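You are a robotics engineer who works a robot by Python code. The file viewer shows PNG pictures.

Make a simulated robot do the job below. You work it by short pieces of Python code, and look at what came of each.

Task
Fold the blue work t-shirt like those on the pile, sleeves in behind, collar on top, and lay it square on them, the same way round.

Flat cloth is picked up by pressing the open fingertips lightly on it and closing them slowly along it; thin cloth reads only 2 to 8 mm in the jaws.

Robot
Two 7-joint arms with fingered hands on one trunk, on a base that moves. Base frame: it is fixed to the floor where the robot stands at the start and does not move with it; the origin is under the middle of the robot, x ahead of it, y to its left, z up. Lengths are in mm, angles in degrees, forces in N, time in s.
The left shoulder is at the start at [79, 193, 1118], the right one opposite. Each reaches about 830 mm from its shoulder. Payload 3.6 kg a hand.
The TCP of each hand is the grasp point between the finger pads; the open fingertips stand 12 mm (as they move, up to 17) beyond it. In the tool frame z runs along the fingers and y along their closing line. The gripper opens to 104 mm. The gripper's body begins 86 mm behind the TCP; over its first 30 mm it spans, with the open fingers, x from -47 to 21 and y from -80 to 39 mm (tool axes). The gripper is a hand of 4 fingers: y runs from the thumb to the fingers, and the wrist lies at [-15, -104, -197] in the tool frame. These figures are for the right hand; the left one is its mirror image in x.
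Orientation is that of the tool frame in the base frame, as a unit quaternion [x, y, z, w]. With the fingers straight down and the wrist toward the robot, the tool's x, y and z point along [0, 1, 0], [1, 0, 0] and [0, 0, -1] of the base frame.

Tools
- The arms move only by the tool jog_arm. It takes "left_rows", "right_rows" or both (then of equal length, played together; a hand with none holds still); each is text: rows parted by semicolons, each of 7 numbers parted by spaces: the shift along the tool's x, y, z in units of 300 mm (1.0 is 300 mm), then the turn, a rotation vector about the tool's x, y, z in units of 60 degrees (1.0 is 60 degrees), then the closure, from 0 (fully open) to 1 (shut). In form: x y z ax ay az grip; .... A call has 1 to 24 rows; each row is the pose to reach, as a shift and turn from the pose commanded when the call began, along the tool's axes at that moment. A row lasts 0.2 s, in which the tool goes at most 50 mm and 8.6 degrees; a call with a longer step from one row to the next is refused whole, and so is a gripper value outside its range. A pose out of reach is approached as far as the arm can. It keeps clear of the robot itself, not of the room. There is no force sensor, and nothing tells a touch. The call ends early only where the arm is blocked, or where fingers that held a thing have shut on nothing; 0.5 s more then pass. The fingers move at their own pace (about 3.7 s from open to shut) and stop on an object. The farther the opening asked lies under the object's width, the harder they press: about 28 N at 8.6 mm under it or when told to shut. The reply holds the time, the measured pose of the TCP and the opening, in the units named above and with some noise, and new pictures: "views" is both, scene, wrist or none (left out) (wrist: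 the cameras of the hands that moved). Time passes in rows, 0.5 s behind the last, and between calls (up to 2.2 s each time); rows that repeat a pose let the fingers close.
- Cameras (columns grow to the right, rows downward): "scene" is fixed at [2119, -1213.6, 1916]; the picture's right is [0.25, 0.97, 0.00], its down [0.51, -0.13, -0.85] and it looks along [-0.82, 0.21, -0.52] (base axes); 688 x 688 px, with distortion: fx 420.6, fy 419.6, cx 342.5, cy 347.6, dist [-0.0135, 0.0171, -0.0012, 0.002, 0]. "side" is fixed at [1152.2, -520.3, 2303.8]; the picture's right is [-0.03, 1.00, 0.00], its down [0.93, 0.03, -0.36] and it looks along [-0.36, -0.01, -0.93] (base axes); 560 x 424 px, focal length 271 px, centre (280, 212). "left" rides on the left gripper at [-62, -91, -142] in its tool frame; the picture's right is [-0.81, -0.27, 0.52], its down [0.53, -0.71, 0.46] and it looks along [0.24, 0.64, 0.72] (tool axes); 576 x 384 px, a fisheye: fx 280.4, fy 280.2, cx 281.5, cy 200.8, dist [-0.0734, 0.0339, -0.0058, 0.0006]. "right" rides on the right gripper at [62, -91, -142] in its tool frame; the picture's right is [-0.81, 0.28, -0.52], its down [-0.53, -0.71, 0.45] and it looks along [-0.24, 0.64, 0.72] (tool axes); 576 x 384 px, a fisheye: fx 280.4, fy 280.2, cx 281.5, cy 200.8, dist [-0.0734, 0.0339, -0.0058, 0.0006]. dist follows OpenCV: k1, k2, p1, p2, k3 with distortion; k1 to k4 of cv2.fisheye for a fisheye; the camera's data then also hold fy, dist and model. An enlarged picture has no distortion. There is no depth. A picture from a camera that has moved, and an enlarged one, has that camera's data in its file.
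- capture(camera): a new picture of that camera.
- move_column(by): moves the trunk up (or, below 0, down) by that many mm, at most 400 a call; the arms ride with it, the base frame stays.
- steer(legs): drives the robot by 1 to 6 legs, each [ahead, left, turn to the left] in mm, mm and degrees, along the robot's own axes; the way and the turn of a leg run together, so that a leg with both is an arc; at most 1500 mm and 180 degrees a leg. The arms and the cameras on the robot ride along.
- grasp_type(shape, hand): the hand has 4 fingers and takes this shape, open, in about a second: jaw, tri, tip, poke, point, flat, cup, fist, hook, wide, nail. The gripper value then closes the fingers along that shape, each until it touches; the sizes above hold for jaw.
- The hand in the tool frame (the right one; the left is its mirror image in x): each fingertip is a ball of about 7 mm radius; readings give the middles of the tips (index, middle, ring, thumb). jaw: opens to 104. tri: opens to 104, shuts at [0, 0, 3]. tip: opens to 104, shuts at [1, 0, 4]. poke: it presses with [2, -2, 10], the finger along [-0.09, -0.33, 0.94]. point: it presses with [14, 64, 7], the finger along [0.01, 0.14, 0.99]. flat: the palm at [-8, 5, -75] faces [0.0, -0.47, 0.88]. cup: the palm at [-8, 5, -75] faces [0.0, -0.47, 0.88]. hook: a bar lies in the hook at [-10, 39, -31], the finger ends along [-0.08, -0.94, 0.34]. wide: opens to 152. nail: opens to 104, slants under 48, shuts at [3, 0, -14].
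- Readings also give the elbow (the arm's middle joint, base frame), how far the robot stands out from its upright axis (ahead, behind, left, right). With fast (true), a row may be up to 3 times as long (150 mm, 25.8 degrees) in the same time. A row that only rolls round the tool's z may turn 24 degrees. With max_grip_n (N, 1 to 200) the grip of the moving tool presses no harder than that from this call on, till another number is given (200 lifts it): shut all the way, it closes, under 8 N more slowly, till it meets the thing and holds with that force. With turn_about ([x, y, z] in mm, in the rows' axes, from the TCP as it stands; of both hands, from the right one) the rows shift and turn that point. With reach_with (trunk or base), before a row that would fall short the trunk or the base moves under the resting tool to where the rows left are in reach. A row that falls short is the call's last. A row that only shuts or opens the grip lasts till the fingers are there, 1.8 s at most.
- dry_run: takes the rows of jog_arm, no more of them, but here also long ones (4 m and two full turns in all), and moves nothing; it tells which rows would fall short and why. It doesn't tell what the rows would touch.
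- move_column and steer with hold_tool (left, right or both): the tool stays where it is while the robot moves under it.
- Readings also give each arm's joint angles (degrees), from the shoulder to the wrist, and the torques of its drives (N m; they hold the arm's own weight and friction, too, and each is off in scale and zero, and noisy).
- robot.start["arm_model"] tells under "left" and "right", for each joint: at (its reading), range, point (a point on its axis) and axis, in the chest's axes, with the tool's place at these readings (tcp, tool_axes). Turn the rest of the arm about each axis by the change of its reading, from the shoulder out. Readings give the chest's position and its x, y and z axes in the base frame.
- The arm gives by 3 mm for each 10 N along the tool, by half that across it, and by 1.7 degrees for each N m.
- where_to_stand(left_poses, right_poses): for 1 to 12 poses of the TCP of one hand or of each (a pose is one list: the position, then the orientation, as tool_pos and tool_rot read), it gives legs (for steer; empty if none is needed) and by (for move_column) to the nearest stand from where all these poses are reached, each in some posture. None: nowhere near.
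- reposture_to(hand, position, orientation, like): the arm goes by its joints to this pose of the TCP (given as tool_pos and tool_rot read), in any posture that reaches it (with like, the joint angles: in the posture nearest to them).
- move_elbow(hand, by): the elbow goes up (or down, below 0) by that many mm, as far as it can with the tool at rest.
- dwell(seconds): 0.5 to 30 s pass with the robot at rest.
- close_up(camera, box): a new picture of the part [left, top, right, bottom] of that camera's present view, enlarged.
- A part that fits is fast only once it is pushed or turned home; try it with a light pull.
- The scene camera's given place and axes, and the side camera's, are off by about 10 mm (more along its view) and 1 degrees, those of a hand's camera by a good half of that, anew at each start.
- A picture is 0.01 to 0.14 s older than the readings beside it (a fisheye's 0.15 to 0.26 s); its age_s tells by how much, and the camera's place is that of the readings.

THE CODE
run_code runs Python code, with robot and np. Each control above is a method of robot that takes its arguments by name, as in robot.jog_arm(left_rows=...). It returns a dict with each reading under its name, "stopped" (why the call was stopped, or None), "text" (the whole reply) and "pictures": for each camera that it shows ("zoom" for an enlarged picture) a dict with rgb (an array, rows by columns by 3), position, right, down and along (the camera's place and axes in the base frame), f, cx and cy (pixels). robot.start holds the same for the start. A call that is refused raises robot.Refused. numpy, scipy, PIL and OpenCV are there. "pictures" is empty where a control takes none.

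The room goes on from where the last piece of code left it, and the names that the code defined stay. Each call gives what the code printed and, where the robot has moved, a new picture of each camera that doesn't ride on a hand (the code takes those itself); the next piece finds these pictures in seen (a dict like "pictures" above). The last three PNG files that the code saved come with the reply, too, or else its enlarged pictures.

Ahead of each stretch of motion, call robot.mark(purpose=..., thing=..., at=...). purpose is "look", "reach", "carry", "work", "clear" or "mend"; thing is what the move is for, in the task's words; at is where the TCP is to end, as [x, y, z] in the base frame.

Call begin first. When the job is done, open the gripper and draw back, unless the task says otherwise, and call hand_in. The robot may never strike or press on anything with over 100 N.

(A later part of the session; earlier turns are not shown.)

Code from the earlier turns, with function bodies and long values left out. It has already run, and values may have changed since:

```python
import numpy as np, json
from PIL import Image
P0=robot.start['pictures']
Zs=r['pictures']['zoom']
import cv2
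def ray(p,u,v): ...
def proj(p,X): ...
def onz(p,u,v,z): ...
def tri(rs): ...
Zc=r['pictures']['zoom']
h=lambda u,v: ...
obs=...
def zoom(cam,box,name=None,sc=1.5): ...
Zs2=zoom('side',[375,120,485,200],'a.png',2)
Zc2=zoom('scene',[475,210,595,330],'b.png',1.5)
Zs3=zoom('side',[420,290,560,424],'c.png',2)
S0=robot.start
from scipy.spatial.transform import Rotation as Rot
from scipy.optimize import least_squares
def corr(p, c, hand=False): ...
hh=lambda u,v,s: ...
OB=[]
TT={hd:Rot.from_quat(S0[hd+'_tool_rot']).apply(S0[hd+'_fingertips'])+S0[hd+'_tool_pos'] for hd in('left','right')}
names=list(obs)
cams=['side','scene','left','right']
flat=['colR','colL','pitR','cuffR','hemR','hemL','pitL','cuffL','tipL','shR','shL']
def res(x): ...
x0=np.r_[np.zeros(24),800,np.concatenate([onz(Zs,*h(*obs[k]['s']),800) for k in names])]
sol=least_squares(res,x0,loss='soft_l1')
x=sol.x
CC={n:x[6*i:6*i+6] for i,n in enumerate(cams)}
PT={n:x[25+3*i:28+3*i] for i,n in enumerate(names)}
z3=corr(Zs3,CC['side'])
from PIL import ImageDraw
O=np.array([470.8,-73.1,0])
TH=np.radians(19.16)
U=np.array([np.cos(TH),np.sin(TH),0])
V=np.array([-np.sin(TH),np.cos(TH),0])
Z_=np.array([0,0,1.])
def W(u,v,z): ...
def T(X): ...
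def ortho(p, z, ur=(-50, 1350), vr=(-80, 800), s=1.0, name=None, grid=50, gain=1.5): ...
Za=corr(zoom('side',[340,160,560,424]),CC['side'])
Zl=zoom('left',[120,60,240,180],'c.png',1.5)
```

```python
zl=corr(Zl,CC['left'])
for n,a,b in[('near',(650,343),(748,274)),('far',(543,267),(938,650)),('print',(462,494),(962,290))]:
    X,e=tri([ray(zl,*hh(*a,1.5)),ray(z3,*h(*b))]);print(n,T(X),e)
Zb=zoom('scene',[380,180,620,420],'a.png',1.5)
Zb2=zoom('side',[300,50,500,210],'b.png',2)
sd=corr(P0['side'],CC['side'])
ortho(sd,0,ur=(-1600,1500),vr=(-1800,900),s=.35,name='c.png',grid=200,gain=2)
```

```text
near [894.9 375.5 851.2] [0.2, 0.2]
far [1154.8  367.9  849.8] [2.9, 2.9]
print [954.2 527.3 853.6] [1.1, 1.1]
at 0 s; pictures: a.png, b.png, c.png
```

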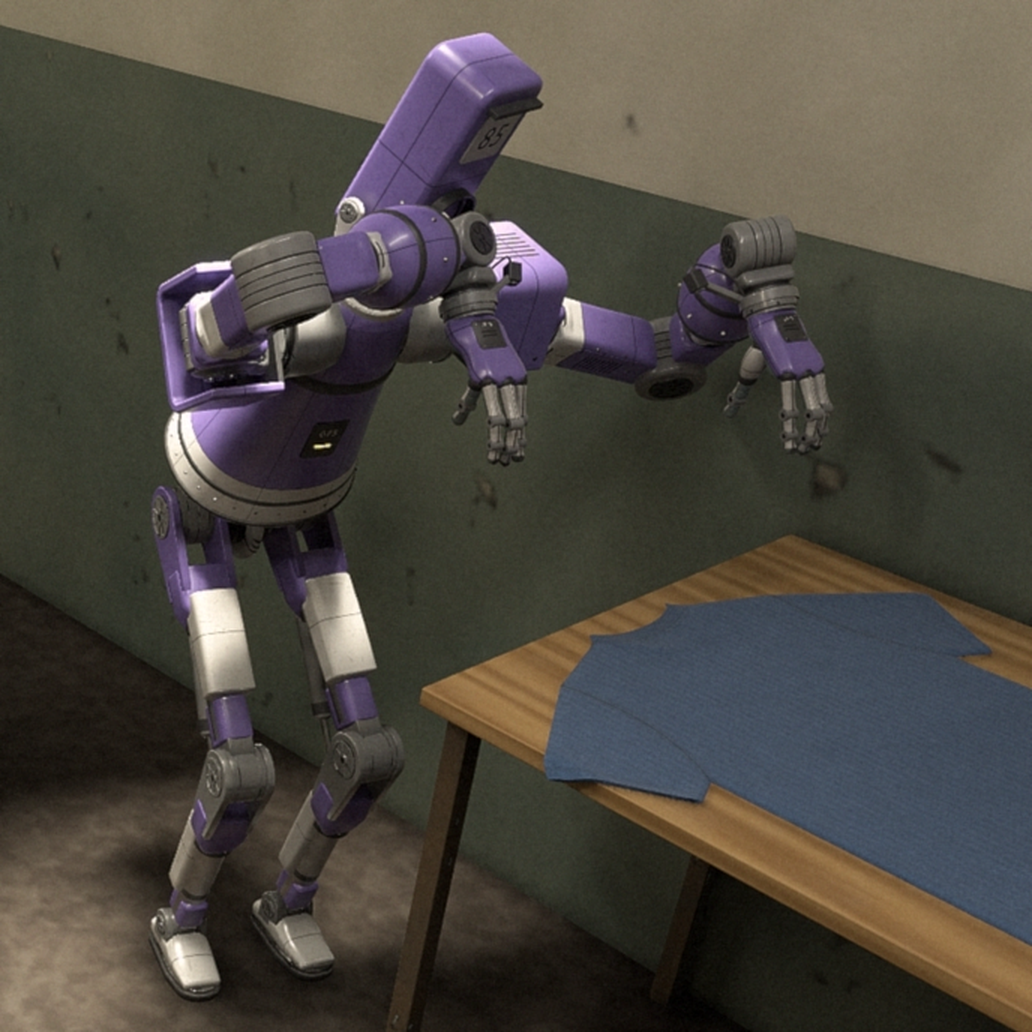

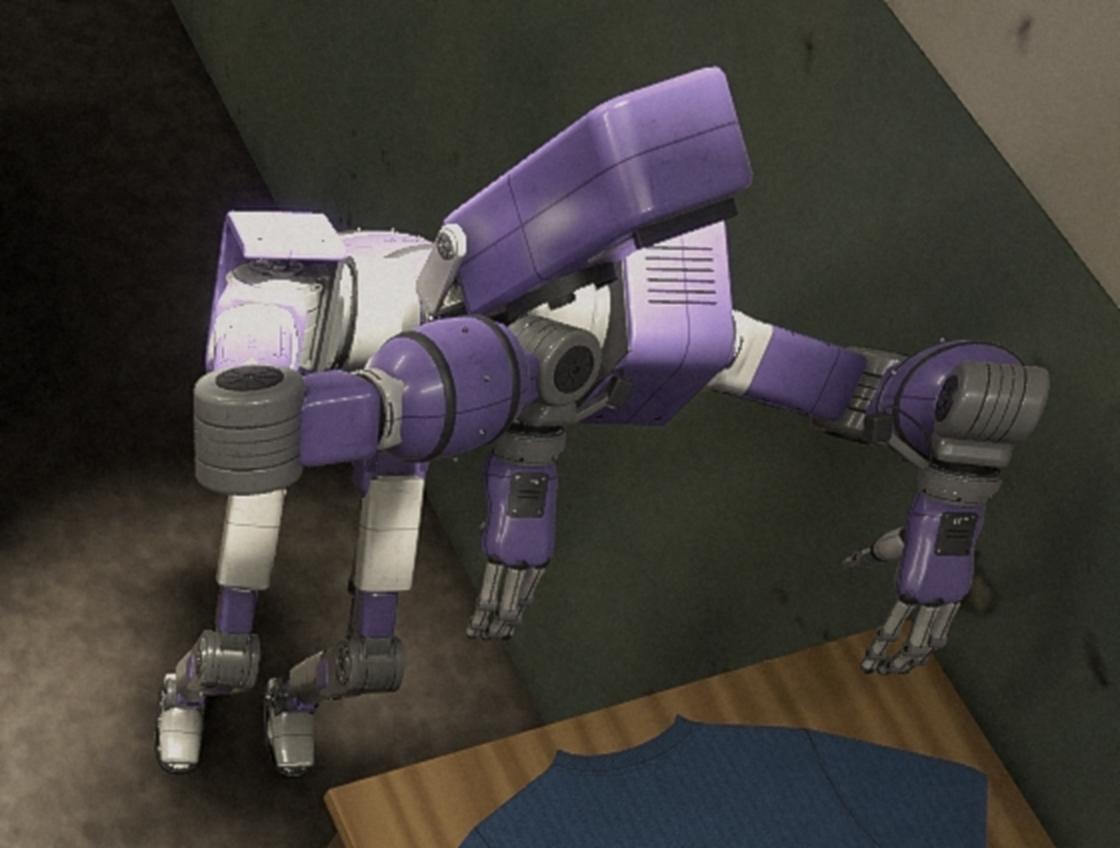

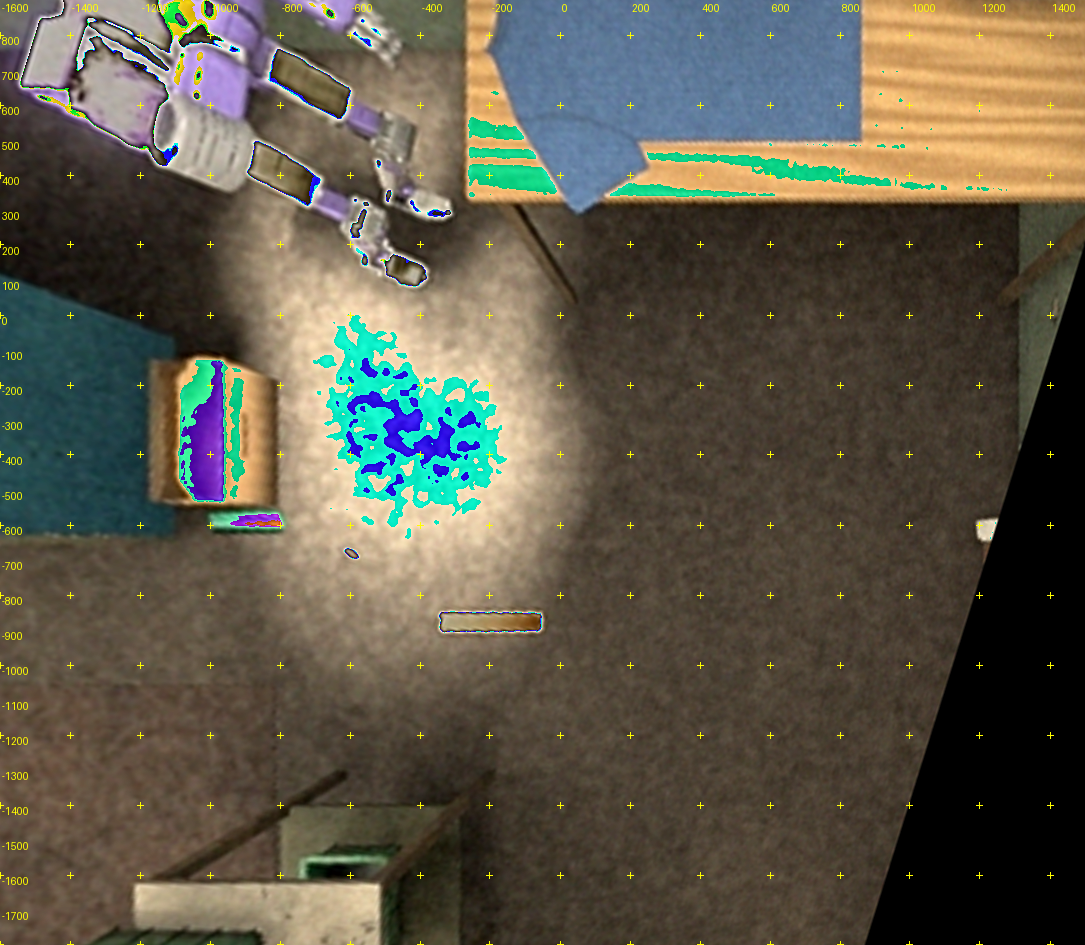

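```python
zb=corr(Zb,CC['scene'])
def ony(p,u,v,y):
    o,d=ray(p,u,v);return o+d*(y-o[1])/d[1]
for n,uv,y in[('waistfrontbottom',(318,515),0),('belly',(325,440),0),('chest',(365,350),0),('kneeR',(250,785),-100),('thighR',(218,595),-100),('hipR',(162,515),-150),('toe',(200,985),-100),('headtop',(510,80),0)]:
    print(n,ony(zb,*hh(*uv,1.5),y))
AM=S0['arm_model']
def fkc(hd,q,full=False):
    m=AM[hd];R=np.eye(3);t=np.zeros(3);pts=[];axs=[]
    for i in range(7):
        a=np.array(m['axis'][i]);a=a/np.linalg.norm(a);p=np.array(m['point'][i])
        pts.append(R@p+t);axs.append(R@a)
        Ri=Rot.from_rotvec(a*np.radians(q[i]-m['at'][i])).as_matrix()
        t=t+R@(p-Ri@p);R=R@Ri
    P=R@np.array(m['tcp'])+t;Rt=R@Rot.from_matrix(np.array(m['tool_axes']).T).as_matrix()
    return (P,Rt,np.array(pts),np.array(axs)) if full else (P,Rt)
Cp=np.array(S0['chest position']);CR=np.array(S0['chest axes']).T
for hd in('left','right'):
    P,Rt,pts,_=fkc(hd,S0[hd+'_joint angles'],True);print(Cp+CR@P,(Cp+pts@CR.T))
def Rtool(yaw,pitch=0,roll=0):
    # yaw: heading of tool y (deg, from table u axis); pitch>0: fingers point forward (toward tool-y heading); roll>0: fingers point toward tool x (left)
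    R0=np.array([[0,1,0],[1,0,0],[0,0,-1.]]).T
    return Rot.from_euler('z',np.degrees(TH)+yaw,degrees=True).as_matrix()@Rot.from_euler('y',-pitch,degrees=True).as_matrix()@Rot.from_euler('x',roll,degrees=True).as_matrix()@R0
def pose(u,v,z,yaw,pitch=0,roll=0):return list(map(float,np.r_[W(u,v,z),Rot.from_matrix(Rtool(yaw,pitch,roll)).as_quat()]))
for pit in(0,20,35):
    r=robot.where_to_stand(left_poses=[pose(250,670,812,90,pit),pose(250,300,830,90,pit),pose(250,30,812,90,0)],right_poses=[pose(705,570,812,90,pit),pose(705,130,812,90,0)])
    print(r['text'])
```

```text
waistfrontbottom [ 48.2   0.  829. ]
belly [ 38.2   0.  937.6]
chest [ 105.4    0.  1090.1]
kneeR [ 137.9 -100.   449.7]
thighR [ -28.3 -100.   677.9]
hipR [-137.1 -150.   763.9]
toe [  64.  -100.    13.5]
headtop [ 316.2    0.  1471.2]
[ 364.9  413.  1039.8] [[  79.   124.6 1117.8]
 [  79.   192.6 1117.8]
 [  72.8  279.5 1083.5]
 [  78.8  491.  1022.1]
 [ 144.5  489.3 1093. ]
 [ 261.6  428.  1237.6]
 [ 294.4  428.1 1193.5]]
[ 354.6   30.  1066.6] [[  79.  -124.6 1117.8]
 [  79.  -192.6 1117.8]
 [ 156.3 -220.7 1162.4]
 [ 342.  -258.9 1274.8]
 [ 327.4 -163.7 1282.1]
 [ 250.    15.3 1263.9]
 [ 283.2   15.3 1220. ]]
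legs: None
by: None
legs: [[975.0, 0.0, 0.0], [0.0, 0.0, 90.0]]
by: 100.0
legs: [[975.0, 0.0, 0.0], [0.0, 0.0, 90.0]]
by: 100.0
at 0 s; pictures: scene, side
```

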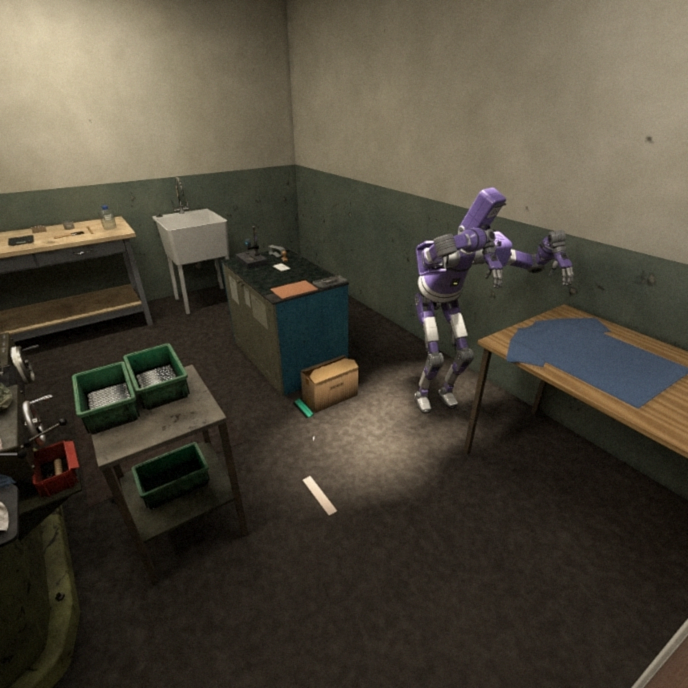

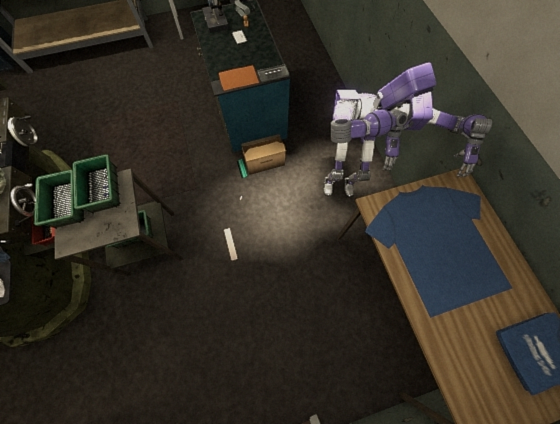

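```python
from scipy.spatial.transform import Slerp
from scipy.interpolate import CubicSpline, PchipInterpolator
cmd={};grip={'left':0.,'right':0.};last=S0
def sync(r,hands=('left','right')):
    for hd in hands:cmd[hd]=(np.array(r[hd+'_tool_pos'],float),Rot.from_quat(r[hd+'_tool_rot']).as_matrix())
sync(S0)
def PR(u,v,z,yaw,pitch=0,roll=0):return (W(u,v,z),Rtool(yaw,pitch,roll))
def rowtxt(hd,ps,gs):
    P0_,R0=cmd[hd];out=[]
    for (P,R),g in zip(ps,gs):
        d=R0.T@(P-P0_)/300;a=np.degrees(Rot.from_matrix(R0.T@R).as_rotvec())/60
        out.append(' '.join('%.5f'%x for x in[*d,*a,g]))
    return '; '.join(out)
def virt(p,stand,r=None):
    # pose p for robot at stand (u,v,heading) -> the same relative pose for the robot as it stands now
    r=r or last;x,y,hd=r['robot x, y, heading']
    Rv=Rot.from_euler('z',np.degrees(TH)+stand[2],degrees=True).as_matrix();Rn=Rot.from_euler('z',hd,degrees=True).as_matrix()
    return (Rn@Rv.T@(p[0]-W(stand[0],stand[1],0))+[x,y,0],Rn@Rv.T@p[1])
def dry(L=None,R=None,stand=None):
    kw={}
    for hd,ps in(('left',L),('right',R)):
        if ps:
            if stand:ps=[virt(p,stand) for p in ps]
            kw[hd+'_rows']=rowtxt(hd,ps,[grip[hd]]*len(ps))
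    return robot.dry_run(**kw)['text']
for vr in(-280,-320):
    print(vr,dry([PR(205,46,900,90),PR(205,46,810,90),PR(205,78,810,90),PR(205,215,915,90,-15),PR(205,345,840,90,-30)],
          [PR(708,134,900,90),PR(708,134,810,90),PR(708,161,810,90),PR(708,215,855,90,-15),PR(708,270,835,90,-35)],stand=(456,vr,90)))
for vr in(-100,-120):
    print(vr,dry([PR(205,400,900,90),PR(205,655,850,90),PR(205,655,810,90),PR(205,623,810,90),PR(205,485,915,90,15),PR(205,355,840,90,40)],
          [PR(708,400,900,90),PR(708,566,850,90),PR(708,566,810,90),PR(708,540,810,90),PR(708,485,855,90,15),PR(708,430,835,90,40)],stand=(456,vr,90)))
```

```text
-280 left hand would fall short: row 1, 2, 3, 4 (row 1: joint 4 at its end (1 is at the shoulder); short by 125.0 mm and 0.0 degrees; another posture of the arm reaches the last pose; with reach_with the robot looks for a place from which the rows are in reach)
right hand would fall short: row 1, 2, 3, 4 (row 1: joint 4 at its end (1 is at the shoulder); short by 225.0 mm and 0.0 degrees; another posture of the arm reaches the last pose; with reach_with the robot looks for a place from which the rows are in reach)
left fingertips at the last pose, as now bent (base frame): [[672.0, 246.0, 808.0], [672.0, 263.0, 807.0], [675.0, 280.0, 810.0], [571.0, 252.0, 867.0]]
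right fingertips at the last pose, as now bent (base frame): [[595.0, -246.0, 799.0], [595.0, -263.0, 798.0], [597.0, -280.0, 801.0], [500.0, -252.0, 867.0]]
-320 left hand would fall short: row 1, 2, 3 (row 1: joint 4 at its end (1 is at the shoulder); short by 103.0 mm and 0.0 degrees; another posture of the arm reaches the last pose; with reach_with the robot looks for a place from which the rows are in reach)
right hand would fall short: row 1 (row 1: joint 4 at its end (1 is at the shoulder); short by 184.0 mm and 0.0 degrees; another posture of the arm reaches the last pose; with reach_with the robot looks for a place from which the rows are in reach)
left fingertips at the last pose, as now bent (base frame): [[712.0, 246.0, 808.0], [712.0, 263.0, 807.0], [715.0, 280.0, 810.0], [611.0, 252.0, 867.0]]
right fingertips at the last pose, as now bent (base frame): [[635.0, -245.0, 799.0], [635.0, -262.0, 798.0], [637.0, -279.0, 801.0], [540.0, -252.0, 867.0]]
-100 left hand would fall short: row 2, 3 (row 2: joint 2 at its end (1 is at the shoulder); short by 18.0 mm and 0.0 degrees; another posture of the arm reaches the last pose; with reach_with the robot looks for a place from which the rows are in reach)
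right hand would fall short: row 6 (row 6: joint 5 at its end (1 is at the shoulder); short by 45.0 mm and 20.0 degrees; another posture of the arm reaches the last pose; with reach_with the robot looks for a place from which the rows are in reach)
left fingertips at the last pose, as now bent (base frame): [[499.0, 245.0, 875.0], [501.0, 262.0, 875.0], [499.0, 279.0, 878.0], [409.0, 251.0, 800.0]]
right fingertips at the last pose, as now bent (base frame): [[575.0, -246.0, 870.0], [577.0, -263.0, 870.0], [574.0, -280.0, 873.0], [485.0, -252.0, 796.0]]
-120 left hand would fall short: row 2, 3, 4 (row 2: joint 2 at its end (1 is at the shoulder); short by 38.0 mm and 0.0 degrees; another posture of the arm reaches the last pose; with reach_with the robot looks for a place from which the rows are in reach)
right hand would fall short: row 6 (row 6: joint 5 at its end (1 is at the shoulder); short by 43.0 mm and 19.0 degrees; another posture of the arm reaches the last pose; with reach_with the robot looks for a place from which the rows are in reach)
left fingertips at the last pose, as now bent (base frame): [[519.0, 246.0, 875.0], [521.0, 263.0, 875.0], [519.0, 280.0, 878.0], [429.0, 251.0, 800.0]]
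right fingertips at the last pose, as now bent (base frame): [[595.0, -246.0, 870.0], [597.0, -263.0, 870.0], [594.0, -280.0, 873.0], [505.0, -252.0, 796.0]]
at 0 s; pictures: scene, side
```

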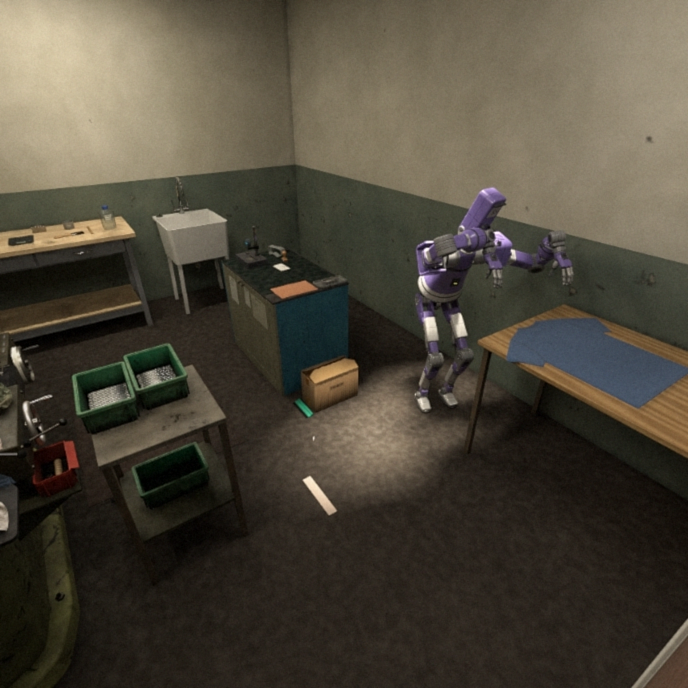

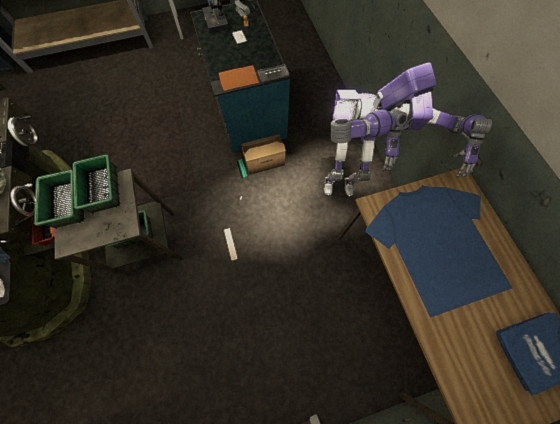

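```python
def chest(stand,r=None,Cl=None):
    r=r or last;x,y,hd=r['robot x, y, heading'];Rn=Rot.from_euler('z',hd,degrees=True).as_matrix()
    cp=Rn.T@(np.array(r['chest position'])-[x,y,0]);cr=Rn.T@np.array(r['chest axes']).T
    if Cl is not None:cp,cr=Cl
    Rv=Rot.from_euler('z',np.degrees(TH)+stand[2],degrees=True).as_matrix()
    return W(stand[0],stand[1],0)+Rv@cp,Rv@cr
def ik(hd,p,ch,q0=None,w=.02):
    cp,cr=ch;Pt=cr.T@(p[0]-cp);Rt=cr.T@p[1];rg=np.array(AM[hd]['range']);s=1 if hd=='left' else -1
    qn=np.array([40,45,50*s,90,60*s,-60*s,10*s]) if q0 is None else np.array(q0)
    def f(q):
        P,R=fkc(hd,q);return np.r_[P-Pt,200*Rot.from_matrix(R@Rt.T).as_rotvec(),w*(q-qn)]
    lo,hi=rg[:,0]+4,rg[:,1]-4
    so=least_squares(f,np.clip(qn,lo+1,hi-1),bounds=(lo,hi),max_nfev=60)
    P,R,pts,_=fkc(hd,so.x,True)
    return so.x,float(np.linalg.norm(so.fun[:6])),T(cp+cr@pts[3])
def chk(hd,ps,stand,Cl=None):
    ch=chest(stand,Cl=Cl)
    for p in ps:
        q,e,el=ik(hd,p,ch);print(hd[0],T(p[0]),'err %.0f'%e,q.round(),'elbow',el.round())
NL=[PR(205,46,880,90),PR(205,46,810,90),PR(205,78,810,90),PR(205,215,915,90,0),PR(205,345,840,90,-10)]
NR=[PR(708,134,880,90),PR(708,134,810,90),PR(708,161,810,90),PR(708,215,855,90,-10),PR(708,270,835,90,-25)]
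for st in[(456,-370,90),(480,-345,90),(480,-340,95)]:
    print(st);chk('left',NL,st);chk('right',NR,st)
    print(dry([PR(120,60,980,90)]+NL,[PR(600,130,1000,90)]+NR,stand=st))
FL=[PR(205,500,880,90),PR(205,655,850,90),PR(205,655,810,90),PR(205,623,810,90),PR(205,485,915,90,15),PR(205,355,840,90,30)]
FR=[PR(708,450,880,90),PR(708,566,850,90),PR(708,566,810,90),PR(708,540,810,90),PR(708,485,855,90,15),PR(708,430,835,90,30)]
for st in[(440,-110,75)]:
    print(st);chk('left',FL,st);chk('right',FR,st);print(dry(FL,FR,stand=st))
```

```text
(456, -370, 90)
l [205.  46. 880.] err 11 [  41.   39.    3.  140.   39. -106.   28.] elbow [  68. -221.  883.]
l [205.  46. 810.] err 0 [ 26.  35.   2. 139.  27. -91.  24.] elbow [  83. -285.  861.]
l [205.  78. 810.] err 0 [ 33.  34.  -1. 133.  26. -91.  23.] elbow [  90. -254.  859.]
l [205. 215. 915.] err 0 [  70.   30.  -11.  106.   30. -101.   18.] elbow [115. -94. 922.]
l [205. 345. 840.] err 0 [ 93.  13. -11.  47.  17. -80.  -1.] elbow [201.  -7. 995.]
r [708. 134. 880.] err 0 [ 70.  62. -37. 125.  47. -81.  48.] elbow [ 917. -173. 1007.]
r [708. 134. 810.] err 0 [ 59.  59. -36. 121.  37. -73.  47.] elbow [ 908. -191.  973.]
r [708. 161. 810.] err 0 [ 61.  54. -35. 115.  37. -74.  42.] elbow [ 892. -173.  960.]
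r [708. 215. 855.] err 0 [ 75.  38. -28.  96.  41. -93.  25.] elbow [829. -96. 950.]
r [708. 270. 835.] err 0 [ 93.  24. -33.  56.  40. -94.  11.] elbow [760. -22. 999.]
every row is in reach
left fingertips at the last pose, as now bent (base frame): [[769.0, 246.0, 826.0], [770.0, 263.0, 825.0], [772.0, 280.0, 829.0], [654.0, 252.0, 848.0]]
right fingertips at the last pose, as now bent (base frame): [[690.0, -245.0, 808.0], [691.0, -262.0, 807.0], [693.0, -279.0, 810.0], [585.0, -252.0, 858.0]]
(480, -345, 90)
l [205.  46. 880.] err 22 [  35.   39.   14.  140.   45. -106.   23.] elbow [  85. -222.  882.]
l [205.  46. 810.] err 6 [ 19.  35.  12. 140.  32. -89.  20.] elbow [ 102. -291.  866.]
l [205.  78. 810.] err 0 [ 25.  38.   6. 136.  31. -88.  22.] elbow [  94. -263.  871.]
l [205. 215. 915.] err 0 [  66.   33.   -7.  111.   33. -102.   18.] elbow [119. -92. 917.]
l [205. 345. 840.] err 0 [ 87.  17. -11.  58.  21. -85.   0.] elbow [200.  -1. 971.]
r [708. 134. 880.] err 0 [ -8. 133.  18. 131.  45. -41.  99.] elbow [ 896. -104. 1267.]
r [708. 134. 810.] err 0 [ 55.  57. -34. 127.  33. -78.  50.] elbow [ 926. -171.  959.]
r [708. 161. 810.] err 0 [ 57.  53. -33. 122.  34. -79.  46.] elbow [ 910. -155.  946.]
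r [708. 215. 855.] err 0 [ 73.  39. -30. 104.  41. -95.  32.] elbow [858. -79. 947.]
r [708. 270. 835.] err 0 [ 89.  27. -37.  68.  43. -97.  19.] elbow [799. -11. 985.]
left hand would fall short: row 2, 3 (row 2: joint 4 at its end (1 is at the shoulder); short by 34.0 mm and 0.0 degrees; another posture of the arm reaches the last pose; with reach_with the robot looks for a place from which the rows are in reach)
left fingertips at the last pose, as now bent (base frame): [[744.0, 270.0, 827.0], [745.0, 287.0, 825.0], [747.0, 304.0, 829.0], [629.0, 276.0, 848.0]]
right fingertips at the last pose, as now bent (base frame): [[665.0, -221.0, 808.0], [666.0, -238.0, 807.0], [668.0, -255.0, 810.0], [560.0, -228.0, 858.0]]
(480, -340, 95)
l [205.  46. 880.] err 16 [  41.   38.    4.  140.   42. -106.   24.] elbow [  83. -225.  881.]
l [205.  46. 810.] err 0 [ 25.  36.   2. 140.  30. -90.  22.] elbow [  96. -292.  865.]
l [205.  78. 810.] err 0 [ 32.  35.  -2. 134.  29. -90.  21.] elbow [ 102. -260.  861.]
l [205. 215. 915.] err 0 [  70.   27.  -11.  109.   30. -102.   15.] elbow [128. -92. 915.]
l [205. 345. 840.] err 0 [ 91.  13. -17.  53.  22. -82.   1.] elbow [197.  -5. 985.]
r [708. 134. 880.] err 0 [ -1. 122.  11. 135.  45. -46.  94.] elbow [ 915. -106. 1246.]
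r [708. 134. 810.] err 0 [ 50.  70. -35. 132.  35. -72.  60.] elbow [ 945. -156. 1008.]
r [708. 161. 810.] err 0 [ 54.  65. -34. 126.  36. -73.  55.] elbow [ 932. -143.  990.]
r [708. 215. 855.] err 0 [ 72.  53. -34. 109.  49. -89.  40.] elbow [889. -74. 980.]
r [708. 270. 835.] err 0 [  84.   34.  -31.   76.   44. -100.   21.] elbow [807.  -5. 973.]
every row is in reach
left fingertips at the last pose, as now bent (base frame): [[760.0, 204.0, 826.0], [762.0, 221.0, 825.0], [766.0, 238.0, 829.0], [646.0, 220.0, 848.0]]
right fingertips at the last pose, as now bent (base frame): [[639.0, -278.0, 808.0], [638.0, -295.0, 807.0], [638.0, -312.0, 810.0], [533.0, -275.0, 858.0]]
(440, -110, 75)
l [205. 500. 880.] err 0 [ 52.  43.   5. 111.  34. -94.  23.] elbow [ 94. 175. 915.]
l [205. 655. 850.] err 0 [ 80.  28.  -1.  62.  19. -76.   2.] elbow [191. 275. 959.]
l [205. 655. 810.] err 0 [ 78.  27.   0.  59.  19. -71.   1.] elbow [195. 268. 946.]
l [205. 623. 810.] err 0 [ 70.  29.   1.  72.  21. -76.   5.] elbow [177. 242. 922.]
l [205. 485. 915.] err 0 [ 40.  42.  14. 125.  29. -86.  25.] elbow [ 82. 133. 899.]
l [205. 355. 840.] err 24 [  9.  -4.  39. 140.  36. -54. -19.] elbow [251. -76. 820.]
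r [708. 450. 880.] err 0 [ 83.  29. -41.  98.  39. -85.  27.] elbow [837. 108. 958.]
r [708. 566. 850.] err 0 [ 93.  11. -39.  58.  33. -70.  11.] elbow [759. 180. 989.]
r [708. 566. 810.] err 0 [ 94.  14. -51.  55.  40. -61.  15.] elbow [769. 176. 990.]
r [708. 540. 810.] err 0 [ 89.  17. -48.  66.  37. -66.  18.] elbow [786. 156. 970.]
r [708. 485. 855.] err 0 [ 71.  25. -34.  99.  24. -68.  23.] elbow [814.  81. 909.]
r [708. 430. 835.] err 0 [ 51.  34. -31. 115.   9. -51.  33.] elbow [832. -15. 874.]
left hand would fall short: row 6 (row 6: joint 4 at its end (1 is at the shoulder); short by 33.0 mm and 3.0 degrees; the last pose is in reach with the trunk moved by 50.0 mm; with reach_with the robot looks for a place from which the rows are in reach)
right hand would fall short: row 6 (row 6: joint 5 at its end (1 is at the shoulder); short by 26.0 mm and 7.0 degrees; another posture of the arm reaches the last pose; with reach_with the robot looks for a place from which the rows are in reach)
left fingertips at the last pose, as now bent (base frame): [[438.0, 355.0, 866.0], [435.0, 372.0, 866.0], [429.0, 388.0, 870.0], [338.0, 335.0, 809.0]]
right fingertips at the last pose, as now bent (base frame): [[638.0, -99.0, 861.0], [644.0, -115.0, 861.0], [646.0, -132.0, 865.0], [541.0, -132.0, 804.0]]
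at 0 s; pictures: scene, side
```

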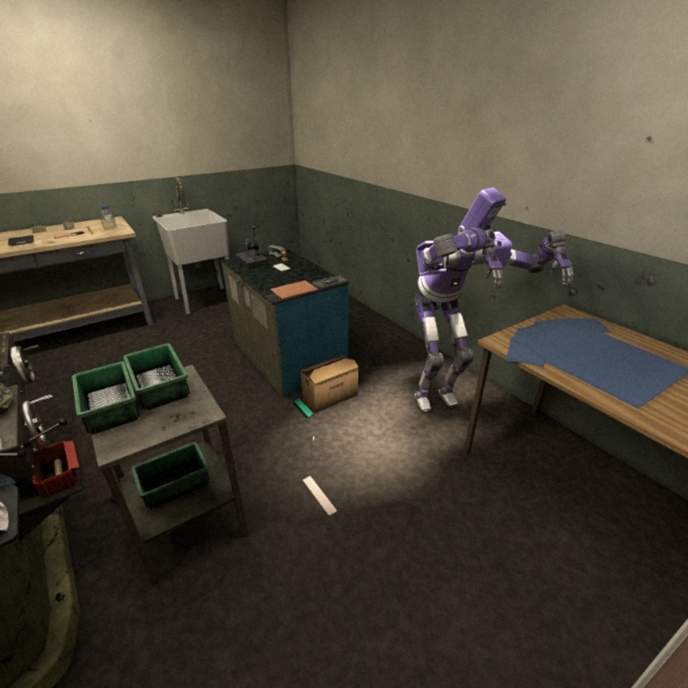

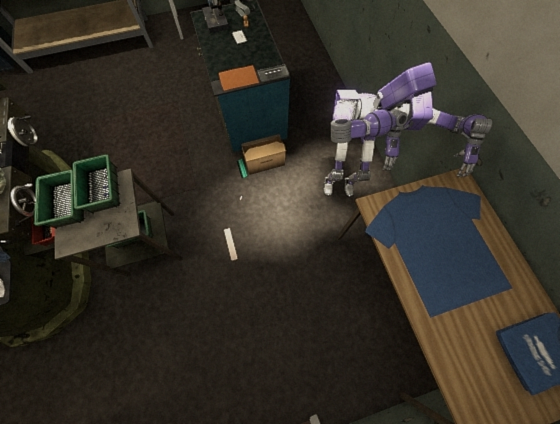

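```python
def show(r):
    global last;last=r
    x,y,hd=r['robot x, y, heading']
    print('t',r['time_s'],'stopped',r['stopped'],'stand',T([x,y,0])[:2],round(hd-np.degrees(TH),1),'chest',T(r['chest position']),'pitch %.1f'%np.degrees(np.arcsin(-r['chest axes'][0][2])),r['trunk travel left (down, up)'],r['stands out'])
    for hd in('left','right'):
        P=np.array(r[hd+'_tool_pos']);R=Rot.from_quat(r[hd+'_tool_rot']).as_matrix()
        e=np.degrees(Rot.from_matrix(R@cmd[hd][1].T).magnitude())
        tips=np.array([T(P+R@np.array(t)) for t in r[hd+'_fingertips']])
        print(' ',hd,T(P),'off',T(P)-T(cmd[hd][0]),'%.1fdeg'%e,'w',r[hd+'_grip_width'],'q',np.round(r[hd+'_joint angles']),'elb',T(r[hd+'_elbow']).round())
        print('     tips',tips.round(1).tolist(),'tq',r[hd+'_joint torques'])
robot.mark(purpose='reach',thing='blue work t-shirt',at=[float(a) for a in W(205,46,812)])
r=robot.move_column(by=70);sync(r);show(r);print(r['chest position'])
for st in[(456,-370,90),(470,-320,92),(470,-290,92)]:
    print(st);chk('left',NL,st);chk('right',NR,st)
for st in[(440,-110,75),(420,-110,70)]:
    print(st);chk('left',FL,st);chk('right',FR,st)
```

```text
t 1.4 stopped None stand [-422.2  223.6] -19.1 chest [-375.3  207.8 1197.7] pitch 26.4 [-420.0, 116.0] [440.0, 260.0, 560.0, 320.0]
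  left [  59.7  493.5 1108.8] off [0. 0. 0.] 0.0deg w 103.8 q [  25.   67.   47.  125.   79. -105.   18.] elb [-182.  658. 1087.]
     tips [[112.1, 468.6, 1105.5], [119.6, 484.3, 1104.4], [126.2, 499.4, 1108.0], [3.9, 512.9, 1107.5]] tq [5.21, 11.97, 5.35, 0.62, -0.07, 0.6, 0.06]
  right [ -76.   135.2 1135.8] off [0. 0. 0.] 0.0deg w 103.8 q [136.  16. -74. 129. -97. 109. -71.] elb [-169. -132. 1297.]
     tips [[-19.0, 121.4, 1131.8], [-23.6, 105.6, 1131.1], [-29.5, 89.4, 1136.4], [-131.6, 154.5, 1133.9]] tq [16.58, -0.01, 4.6, -1.99, -0.68, 0.34, -0.14]
[48.1, -0.0, 1197.7]
(456, -370, 90)
l [205.  46. 880.] err 0 [ 24.  34.   1. 136.  26. -91.  24.] elbow [  86. -286.  931.]
l [205.  46. 810.] err 0 [ 16.  27.   1. 129.  19. -79.  16.] elbow [ 122. -322.  910.]
l [205.  78. 810.] err 0 [ 23.  26.  -1. 123.  19. -80.  16.] elbow [ 125. -290.  908.]
l [205. 215. 915.] err 0 [ 58.  25.  -9. 101.  23. -91.  13.] elbow [ 137. -130.  960.]
l [205. 345. 840.] err 0 [ 91.   8.  -5.  24.  10. -63.  -6.] elbow [ 221.  -10. 1084.]
r [708. 134. 880.] err 0 [ 56.  58. -38. 118.  38. -73.  46.] elbow [ 903. -194. 1043.]
r [708. 134. 810.] err 0 [ 47.  52. -36. 112.  29. -65.  43.] elbow [ 885. -210. 1005.]
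r [708. 161. 810.] err 0 [ 50.  48. -35. 106.  30. -66.  39.] elbow [ 869. -193.  996.]
r [708. 215. 855.] err 0 [ 65.  35. -29.  88.  36. -83.  23.] elbow [ 816. -119.  999.]
r [708. 270. 835.] err 0 [ 87.  20. -36.  42.  39. -82.   7.] elbow [ 737.  -30. 1062.]
(470, -320, 92)
l [205.  46. 880.] err 13 [ 17.  32.   8. 140.  31. -92.  17.] elbow [ 109. -279.  924.]
l [205.  46. 810.] err 0 [  7.  27.   5. 135.  21. -77.  14.] elbow [ 132. -328.  919.]
l [205.  78. 810.] err 0 [ 14.  28.   2. 130.  21. -78.  15.] elbow [ 129. -294.  913.]
l [205. 215. 915.] err 0 [ 51.  28.  -8. 111.  27. -93.  15.] elbow [ 125. -121.  951.]
l [205. 345. 840.] err 0 [ 76.  13. -12.  55.  18. -76.  -0.] elbow [ 200.  -10. 1013.]
r [708. 134. 880.] err 0 [ 49.  67. -38. 131.  35. -72.  57.] elbow [ 939. -164. 1072.]
r [708. 134. 810.] err 0 [ 37.  60. -34. 123.  25. -66.  54.] elbow [ 919. -183. 1024.]
r [708. 161. 810.] err 0 [ 41.  56. -34. 118.  26. -67.  49.] elbow [ 906. -167. 1012.]
r [708. 215. 855.] err 0 [ 60.  48. -36. 104.  42. -81.  36.] elbow [ 874.  -95. 1017.]
r [708. 270. 835.] err 0 [  95.   42.  -77.   70. -111.   72. -149.] elbow [ 838.   -3. 1102.]
(470, -290, 92)
l [205.  46. 880.] err 32 [ 15.  24.  16. 140.  34. -97.   8.] elbow [ 142. -261.  907.]
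l [205.  46. 810.] err 0 [  0.  26.   8. 140.  20. -75.  13.] elbow [ 139. -332.  926.]
l [205.  78. 810.] err 0 [  8.  27.   5. 135.  21. -77.  14.] elbow [ 131. -296.  918.]
l [205. 215. 915.] err 0 [ 47.  31.  -7. 118.  28. -95.  18.] elbow [ 113. -114.  947.]
l [205. 345. 840.] err 0 [ 69.  15. -10.  68.  18. -82.   2.] elbow [191.  -5. 986.]
r [708. 134. 880.] err 0 [ 41.  71. -34. 137.  33. -72.  61.] elbow [ 947. -153. 1082.]
r [708. 134. 810.] err 0 [ 30.  63. -32. 129.  22. -66.  58.] elbow [ 929. -172. 1035.]
r [708. 161. 810.] err 0 [ 36.  60. -34. 124.  24. -66.  54.] elbow [ 920. -155. 1026.]
r [708. 215. 855.] err 0 [ 59.  54. -39. 111.  43. -80.  42.] elbow [ 896.  -83. 1032.]
r [708. 270. 835.] err 0 [  92.   47.  -75.   80. -113.   74. -145.] elbow [ 860.    7. 1097.]
(440, -110, 75)
l [205. 500. 880.] err 0 [ 42.  36.   5. 105.  27. -85.  18.] elbow [116. 144. 955.]
l [205. 655. 850.] err 0 [ 75.  25.   1.  50.  17. -64.  -2.] elbow [ 206.  263. 1022.]
l [205. 655. 810.] err 0 [ 74.  23.   2.  43.  16. -56.  -4.] elbow [ 213.  262. 1019.]
l [205. 623. 810.] err 0 [ 64.  25.   2.  59.  18. -63.   1.] elbow [195. 230. 984.]
l [205. 485. 915.] err 0 [ 30.  32.  13. 119.  21. -76.  18.] elbow [116.  95. 931.]
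l [205. 355. 840.] err 0 [ -2.  -1.  28. 133.  22. -40.  -9.] elbow [ 228. -116.  903.]
r [708. 450. 880.] err 0 [ 67.  22. -33.  91.  29. -79.  18.] elbow [795.  83. 980.]
r [708. 566. 850.] err 0 [ 84.   3. -28.  43.  24. -59.   1.] elbow [ 717.  172. 1043.]
r [708. 566. 810.] err 0 [ 83.  -2. -16.  34.  15. -53.  -6.] elbow [ 695.  175. 1039.]
r [708. 540. 810.] err 0 [ 80.  11. -43.  51.  33. -55.  11.] elbow [ 749.  148. 1021.]
r [708. 485. 855.] err 0 [ 62.  24. -36.  89.  21. -56.  22.] elbow [798.  59. 964.]
r [708. 430. 835.] err 0 [ 43.  30. -33. 103.   3. -38.  33.] elbow [807. -35. 929.]
(420, -110, 70)
l [205. 500. 880.] err 0 [ 35.  39.  10. 108.  27. -85.  22.] elbow [ 98. 150. 955.]
l [205. 655. 850.] err 0 [ 69.  29.   3.  58.  18. -67.   2.] elbow [ 189.  264. 1007.]
l [205. 655. 810.] err 0 [ 68.  27.   4.  52.  17. -60.   0.] elbow [ 197.  261. 1000.]
l [205. 623. 810.] err 0 [ 59.  29.   5.  66.  19. -65.   5.] elbow [178. 231. 973.]
l [205. 485. 915.] err 0 [ 25.  32.  19. 123.  20. -77.  20.] elbow [106. 100. 929.]
l [205. 355. 840.] err 0 [ -5.  -6.  31. 136.  22. -39. -10.] elbow [ 230. -116.  908.]
r [708. 450. 880.] err 0 [ 72.  19. -38.  85.  31. -76.  16.] elbow [781.  75. 993.]
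r [708. 566. 850.] err 0 [ 91.  -9.  -6.  23.   9. -52. -12.] elbow [ 675.  179. 1085.]
r [708. 566. 810.] err 6 [ 94.  -7. -32.  11.  33. -40. -10.] elbow [ 674.  182. 1094.]
r [708. 540. 810.] err 0 [ 81.  -3. -22.  38.  19. -54.  -6.] elbow [ 692.  149. 1030.]
r [708. 485. 855.] err 0 [ 66.  20. -39.  83.  24. -54.  17.] elbow [777.  53. 971.]
r [708. 430. 835.] err 0 [ 49.  29. -39.  99.   7. -36.  32.] elbow [796. -39. 938.]
at 1 s; pictures: scene, side
```

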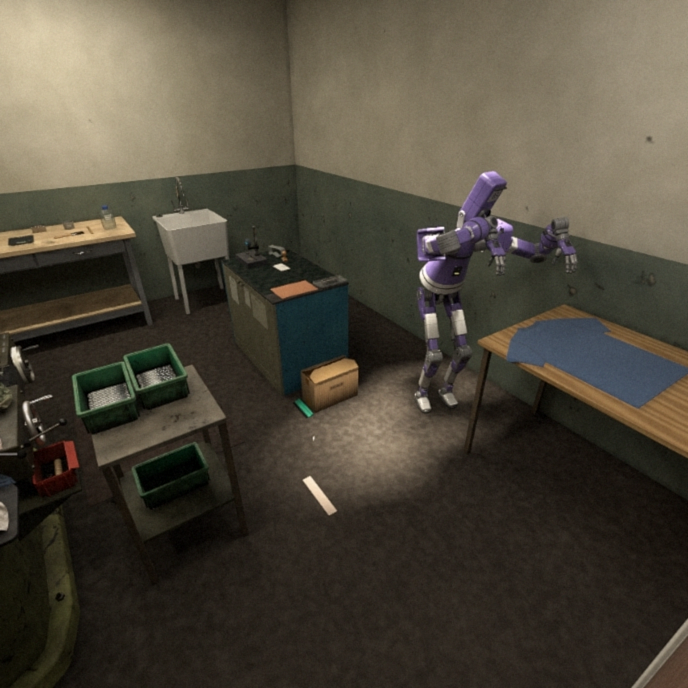

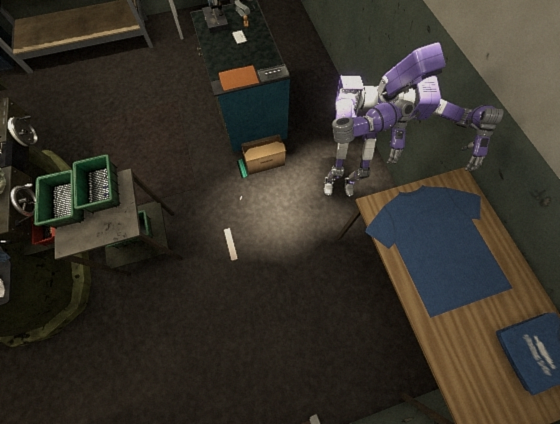

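```python
def stand_now():
    x,y,hd=last['robot x, y, heading'];return (*T([x,y,0])[:2],hd-np.degrees(TH))
def leg(a,b):
    d=np.array(b[:2])-a[:2];t=np.radians(b[2]-a[2]);an=np.radians(a[2])+t/2
    k=1 if abs(t)<1e-6 else (t/2)/np.sin(t/2)
    return [float(k*(d[0]*np.cos(an)+d[1]*np.sin(an))),float(k*(-d[0]*np.sin(an)+d[1]*np.cos(an))),float(np.degrees(t))]
lg=leg(stand_now(),(470,-335,92));print(lg)
robot.mark(purpose='reach',thing='blue work t-shirt',at=[float(a) for a in W(205,46,812)])
r=robot.steer(legs=[lg]);sync(r);show(r)
def cap(c):
    p=robot.capture(camera=c)['pictures'][c];return corr(p,CC[c])
pl=cap('left');pr=cap('right')
a=ortho(pl,801,ur=(-50,900),vr=(-80,800),name='a.png');b=ortho(pr,801,ur=(-50,900),vr=(-80,800),name='b.png')
```

```text
[453.16931232809856, -1151.4985780990996, 111.06]
t 11.9 stopped None stand [ 471.5 -346.7] 91.0 chest [ 470.2 -297.7 1197.6] pitch 26.4 [-421.0, 115.0] [440.0, 260.0, 560.0, 320.0]
  left [  50.6   10.3 1109.7] off [0. 0. 0.] 0.0deg w 103.8 q [  25.   67.   47.  125.   79. -105.   18.] elb [ -18. -273. 1088.]
     tips [[55.5, 68.1, 1106.5], [38.2, 69.6, 1105.4], [21.8, 70.5, 1109.0], [52.0, -48.7, 1108.3]] tq [4.59, 11.93, 5.03, 0.9, -0.13, 0.66, -0.01]
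  right [ 433.4    7.5 1136.6] off [0. 0. 0.] 0.0deg w 103.8 q [136.  16. -74. 129. -97. 109. -71.] elb [ 716.   14. 1298.]
     tips [[426.5, 65.7, 1132.8], [442.9, 67.0, 1132.1], [460.1, 67.1, 1137.4], [434.6, -51.3, 1134.5]] tq [16.07, 0.28, 4.4, -1.73, -0.77, 0.21, -0.12]
at 12 s; pictures: scene, side, a.png, b.png
```

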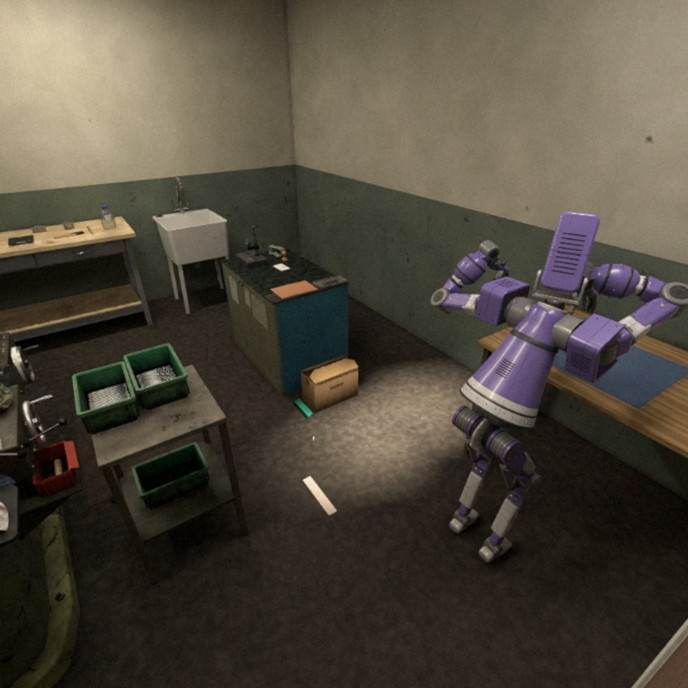

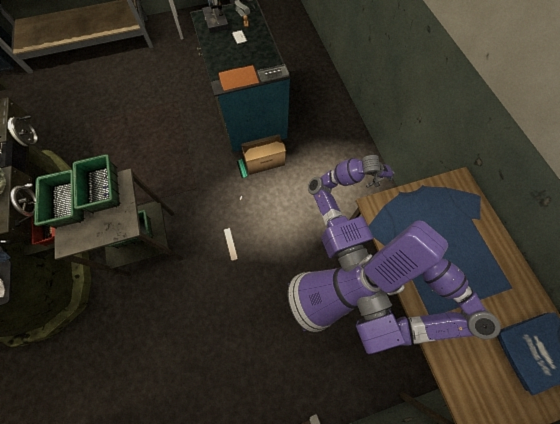

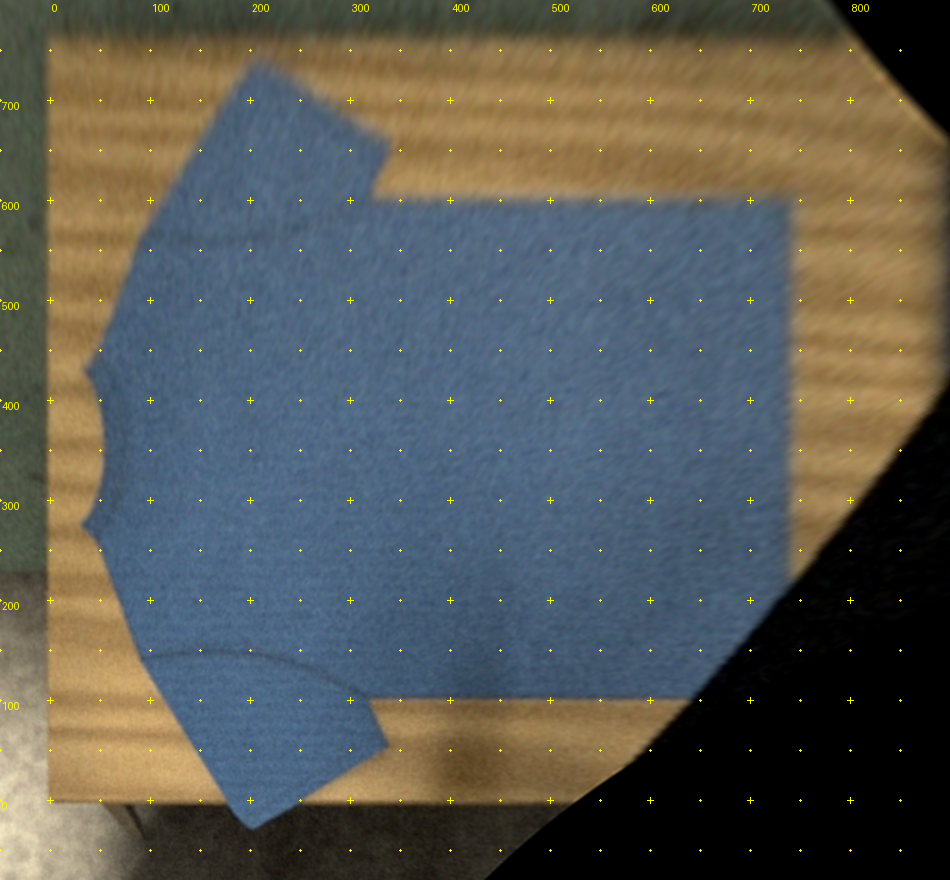

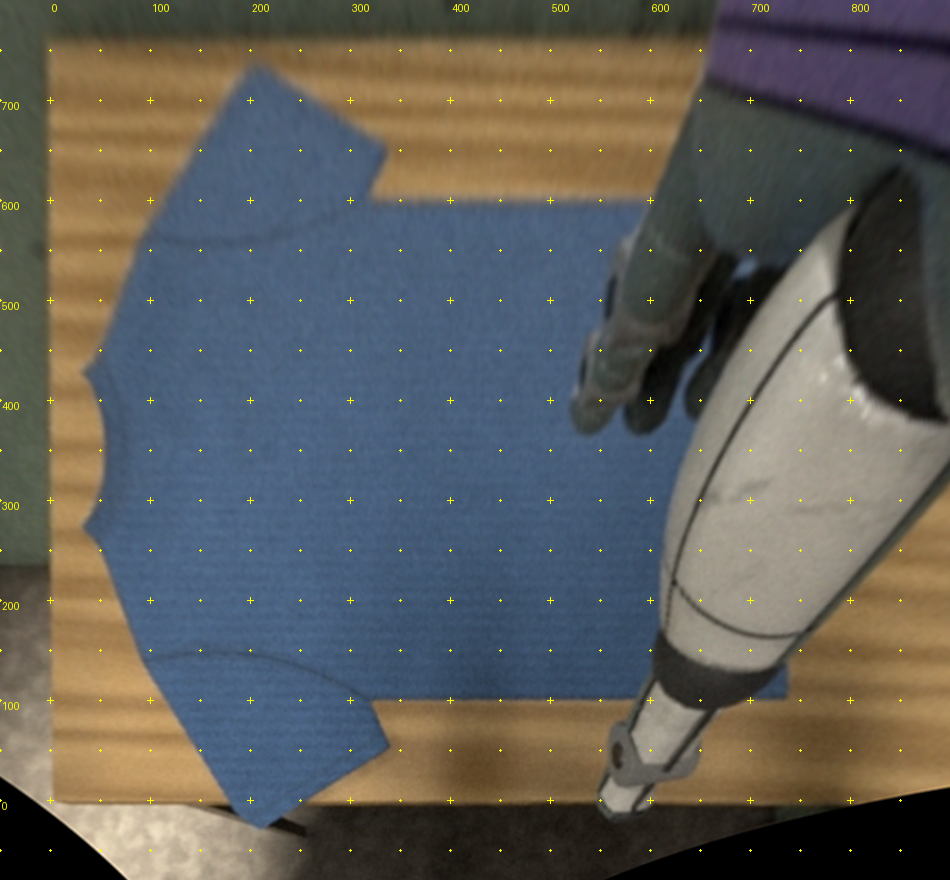

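```python
def path(hd,wps,n,ts=None,ease=True):
    ps=[cmd[hd]]+list(wps)
    if ts is None:
        d=[max(np.linalg.norm(b[0]-a[0]),5*np.degrees(Rot.from_matrix(a[1].T@b[1]).magnitude()),1e-3) for a,b in zip(ps,ps[1:])]
        ts=np.r_[0,np.cumsum(d)]/sum(d)
    else: ts=np.r_[0,ts]
    Pt=np.array([T(p[0]) for p in ps]);f=PchipInterpolator(ts,Pt)
    rv=np.array([Rot.from_matrix(ps[0][1].T@p[1]).as_rotvec() for p in ps]);g=PchipInterpolator(ts,rv)
    s=np.arange(1,n+1)/n
    if ease:s=.45*s+.55*(s*s*(3-2*s))
    return [(W(*f(t)),ps[0][1]@Rot.from_rotvec(g(t)).as_matrix()) for t in s]
def G(w):return float(np.clip(1-w/104,0,1))
def steps(hd,ps):
    a=[cmd[hd]]+ps
    return max(np.linalg.norm(q[0]-p[0]) for p,q in zip(a,a[1:])),max(np.degrees(Rot.from_matrix(p[1].T@q[1]).magnitude()) for p,q in zip(a,a[1:]))
def go(L=None,R=None,gl=None,gr=None,test=True,**kw):
    a={};gg={}
    for hd,ps,g in(('left',L,gl),('right',R,gr)):
        if ps:
            g=grip[hd] if g is None else g
            g=[g]*len(ps) if np.isscalar(g) else list(g)
            a[hd+'_rows']=rowtxt(hd,ps,g);gg[hd]=(ps[-1],g[-1])
            s=steps(hd,ps)
            if (s[0]>50 or s[1]>8.6) and not kw.get('fast'):raise Exception('step too long %s %s'%(hd,s))
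    if test:
        t=robot.dry_run(**a)['text']
        if 'every row is in reach' not in t:print(t);raise Exception('not in reach')
    r=robot.jog_arm(**a,**kw)
    for hd,(p,g) in gg.items():cmd[hd]=p;grip[hd]=g
    show(r)
    if r['stopped']:print(r['text']);sync(r,list(gg))
    return r
def mark(purpose,at,thing='blue work t-shirt'):robot.mark(purpose=purpose,thing=thing,at=[round(float(a),1) for a in W(*at)])
def wrist(sc=1.6,names=('a.png','b.png')):
    global pl,pr
    pl=cap('left');pr=cap('right')
    for p,n in zip((pl,pr),names):
        im=Image.fromarray(np.clip(p['rgb']*1.3,0,255).astype(np.uint8));im.resize((int(576*sc),int(384*sc)),Image.LANCZOS).save(n)
mark('reach',(205,46,812))
L=path('left',[PR(140,55,970,90),PR(205,47,845,90)],14)
R=path('right',[PR(600,115,1010,90),PR(708,135,845,90)],14)
r=go(L,R,G(50),G(42))
print(r['left_fingertips'],r['right_fingertips'])
wrist(2)
ortho(pr,801,ur=(550,850),vr=(0,300),s=2.5,name='c.png',grid=25)
```

```text
t 15.2 stopped None stand [ 471.7 -346.6] 91.0 chest [ 470.5 -298.1 1199.8] pitch 26.2 [-421.0, 115.0] [540.0, 260.0, 510.0, 540.0]
  left [205.2  47.1 844.8] off [ 0.2  0.1 -0.2] 0.3deg w 50.5 q [ 16.  52.  -7. 135.  28. -74.  38.] elb [  35. -298.  993.]
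     tips [[211.2, 79.2, 841.3], [194.2, 78.9, 840.1], [178.1, 79.8, 845.1], [205.7, 14.3, 841.2]] tq [4.55, 7.62, 5.38, 4.59, -0.21, 0.57, 0.01]
  right [709.2 134.7 845.2] off [ 1.2 -0.3  0.2] 0.4deg w 42.5 q [ 101.   68. -102.  121. -148.   56. -104.] elb [ 938. -133. 1146.]
     tips [[702.6, 162.2, 840.9], [719.8, 162.5, 841.5], [735.5, 164.0, 845.4], [709.4, 106.0, 841.9]] tq [14.12, 1.55, 5.29, 2.24, -0.69, -0.22, -0.07]
[[-5.9, 32.2, 3.5], [11.1, 31.8, 4.6], [27.2, 32.7, -0.4], [-0.6, -32.8, 3.6]] [[6.5, 27.6, 4.2], [-10.7, 27.8, 3.6], [-26.5, 29.2, -0.3], [-0.1, -28.7, 3.4]]
at 15 s; pictures: scene, side, a.png, b.png, c.png
```

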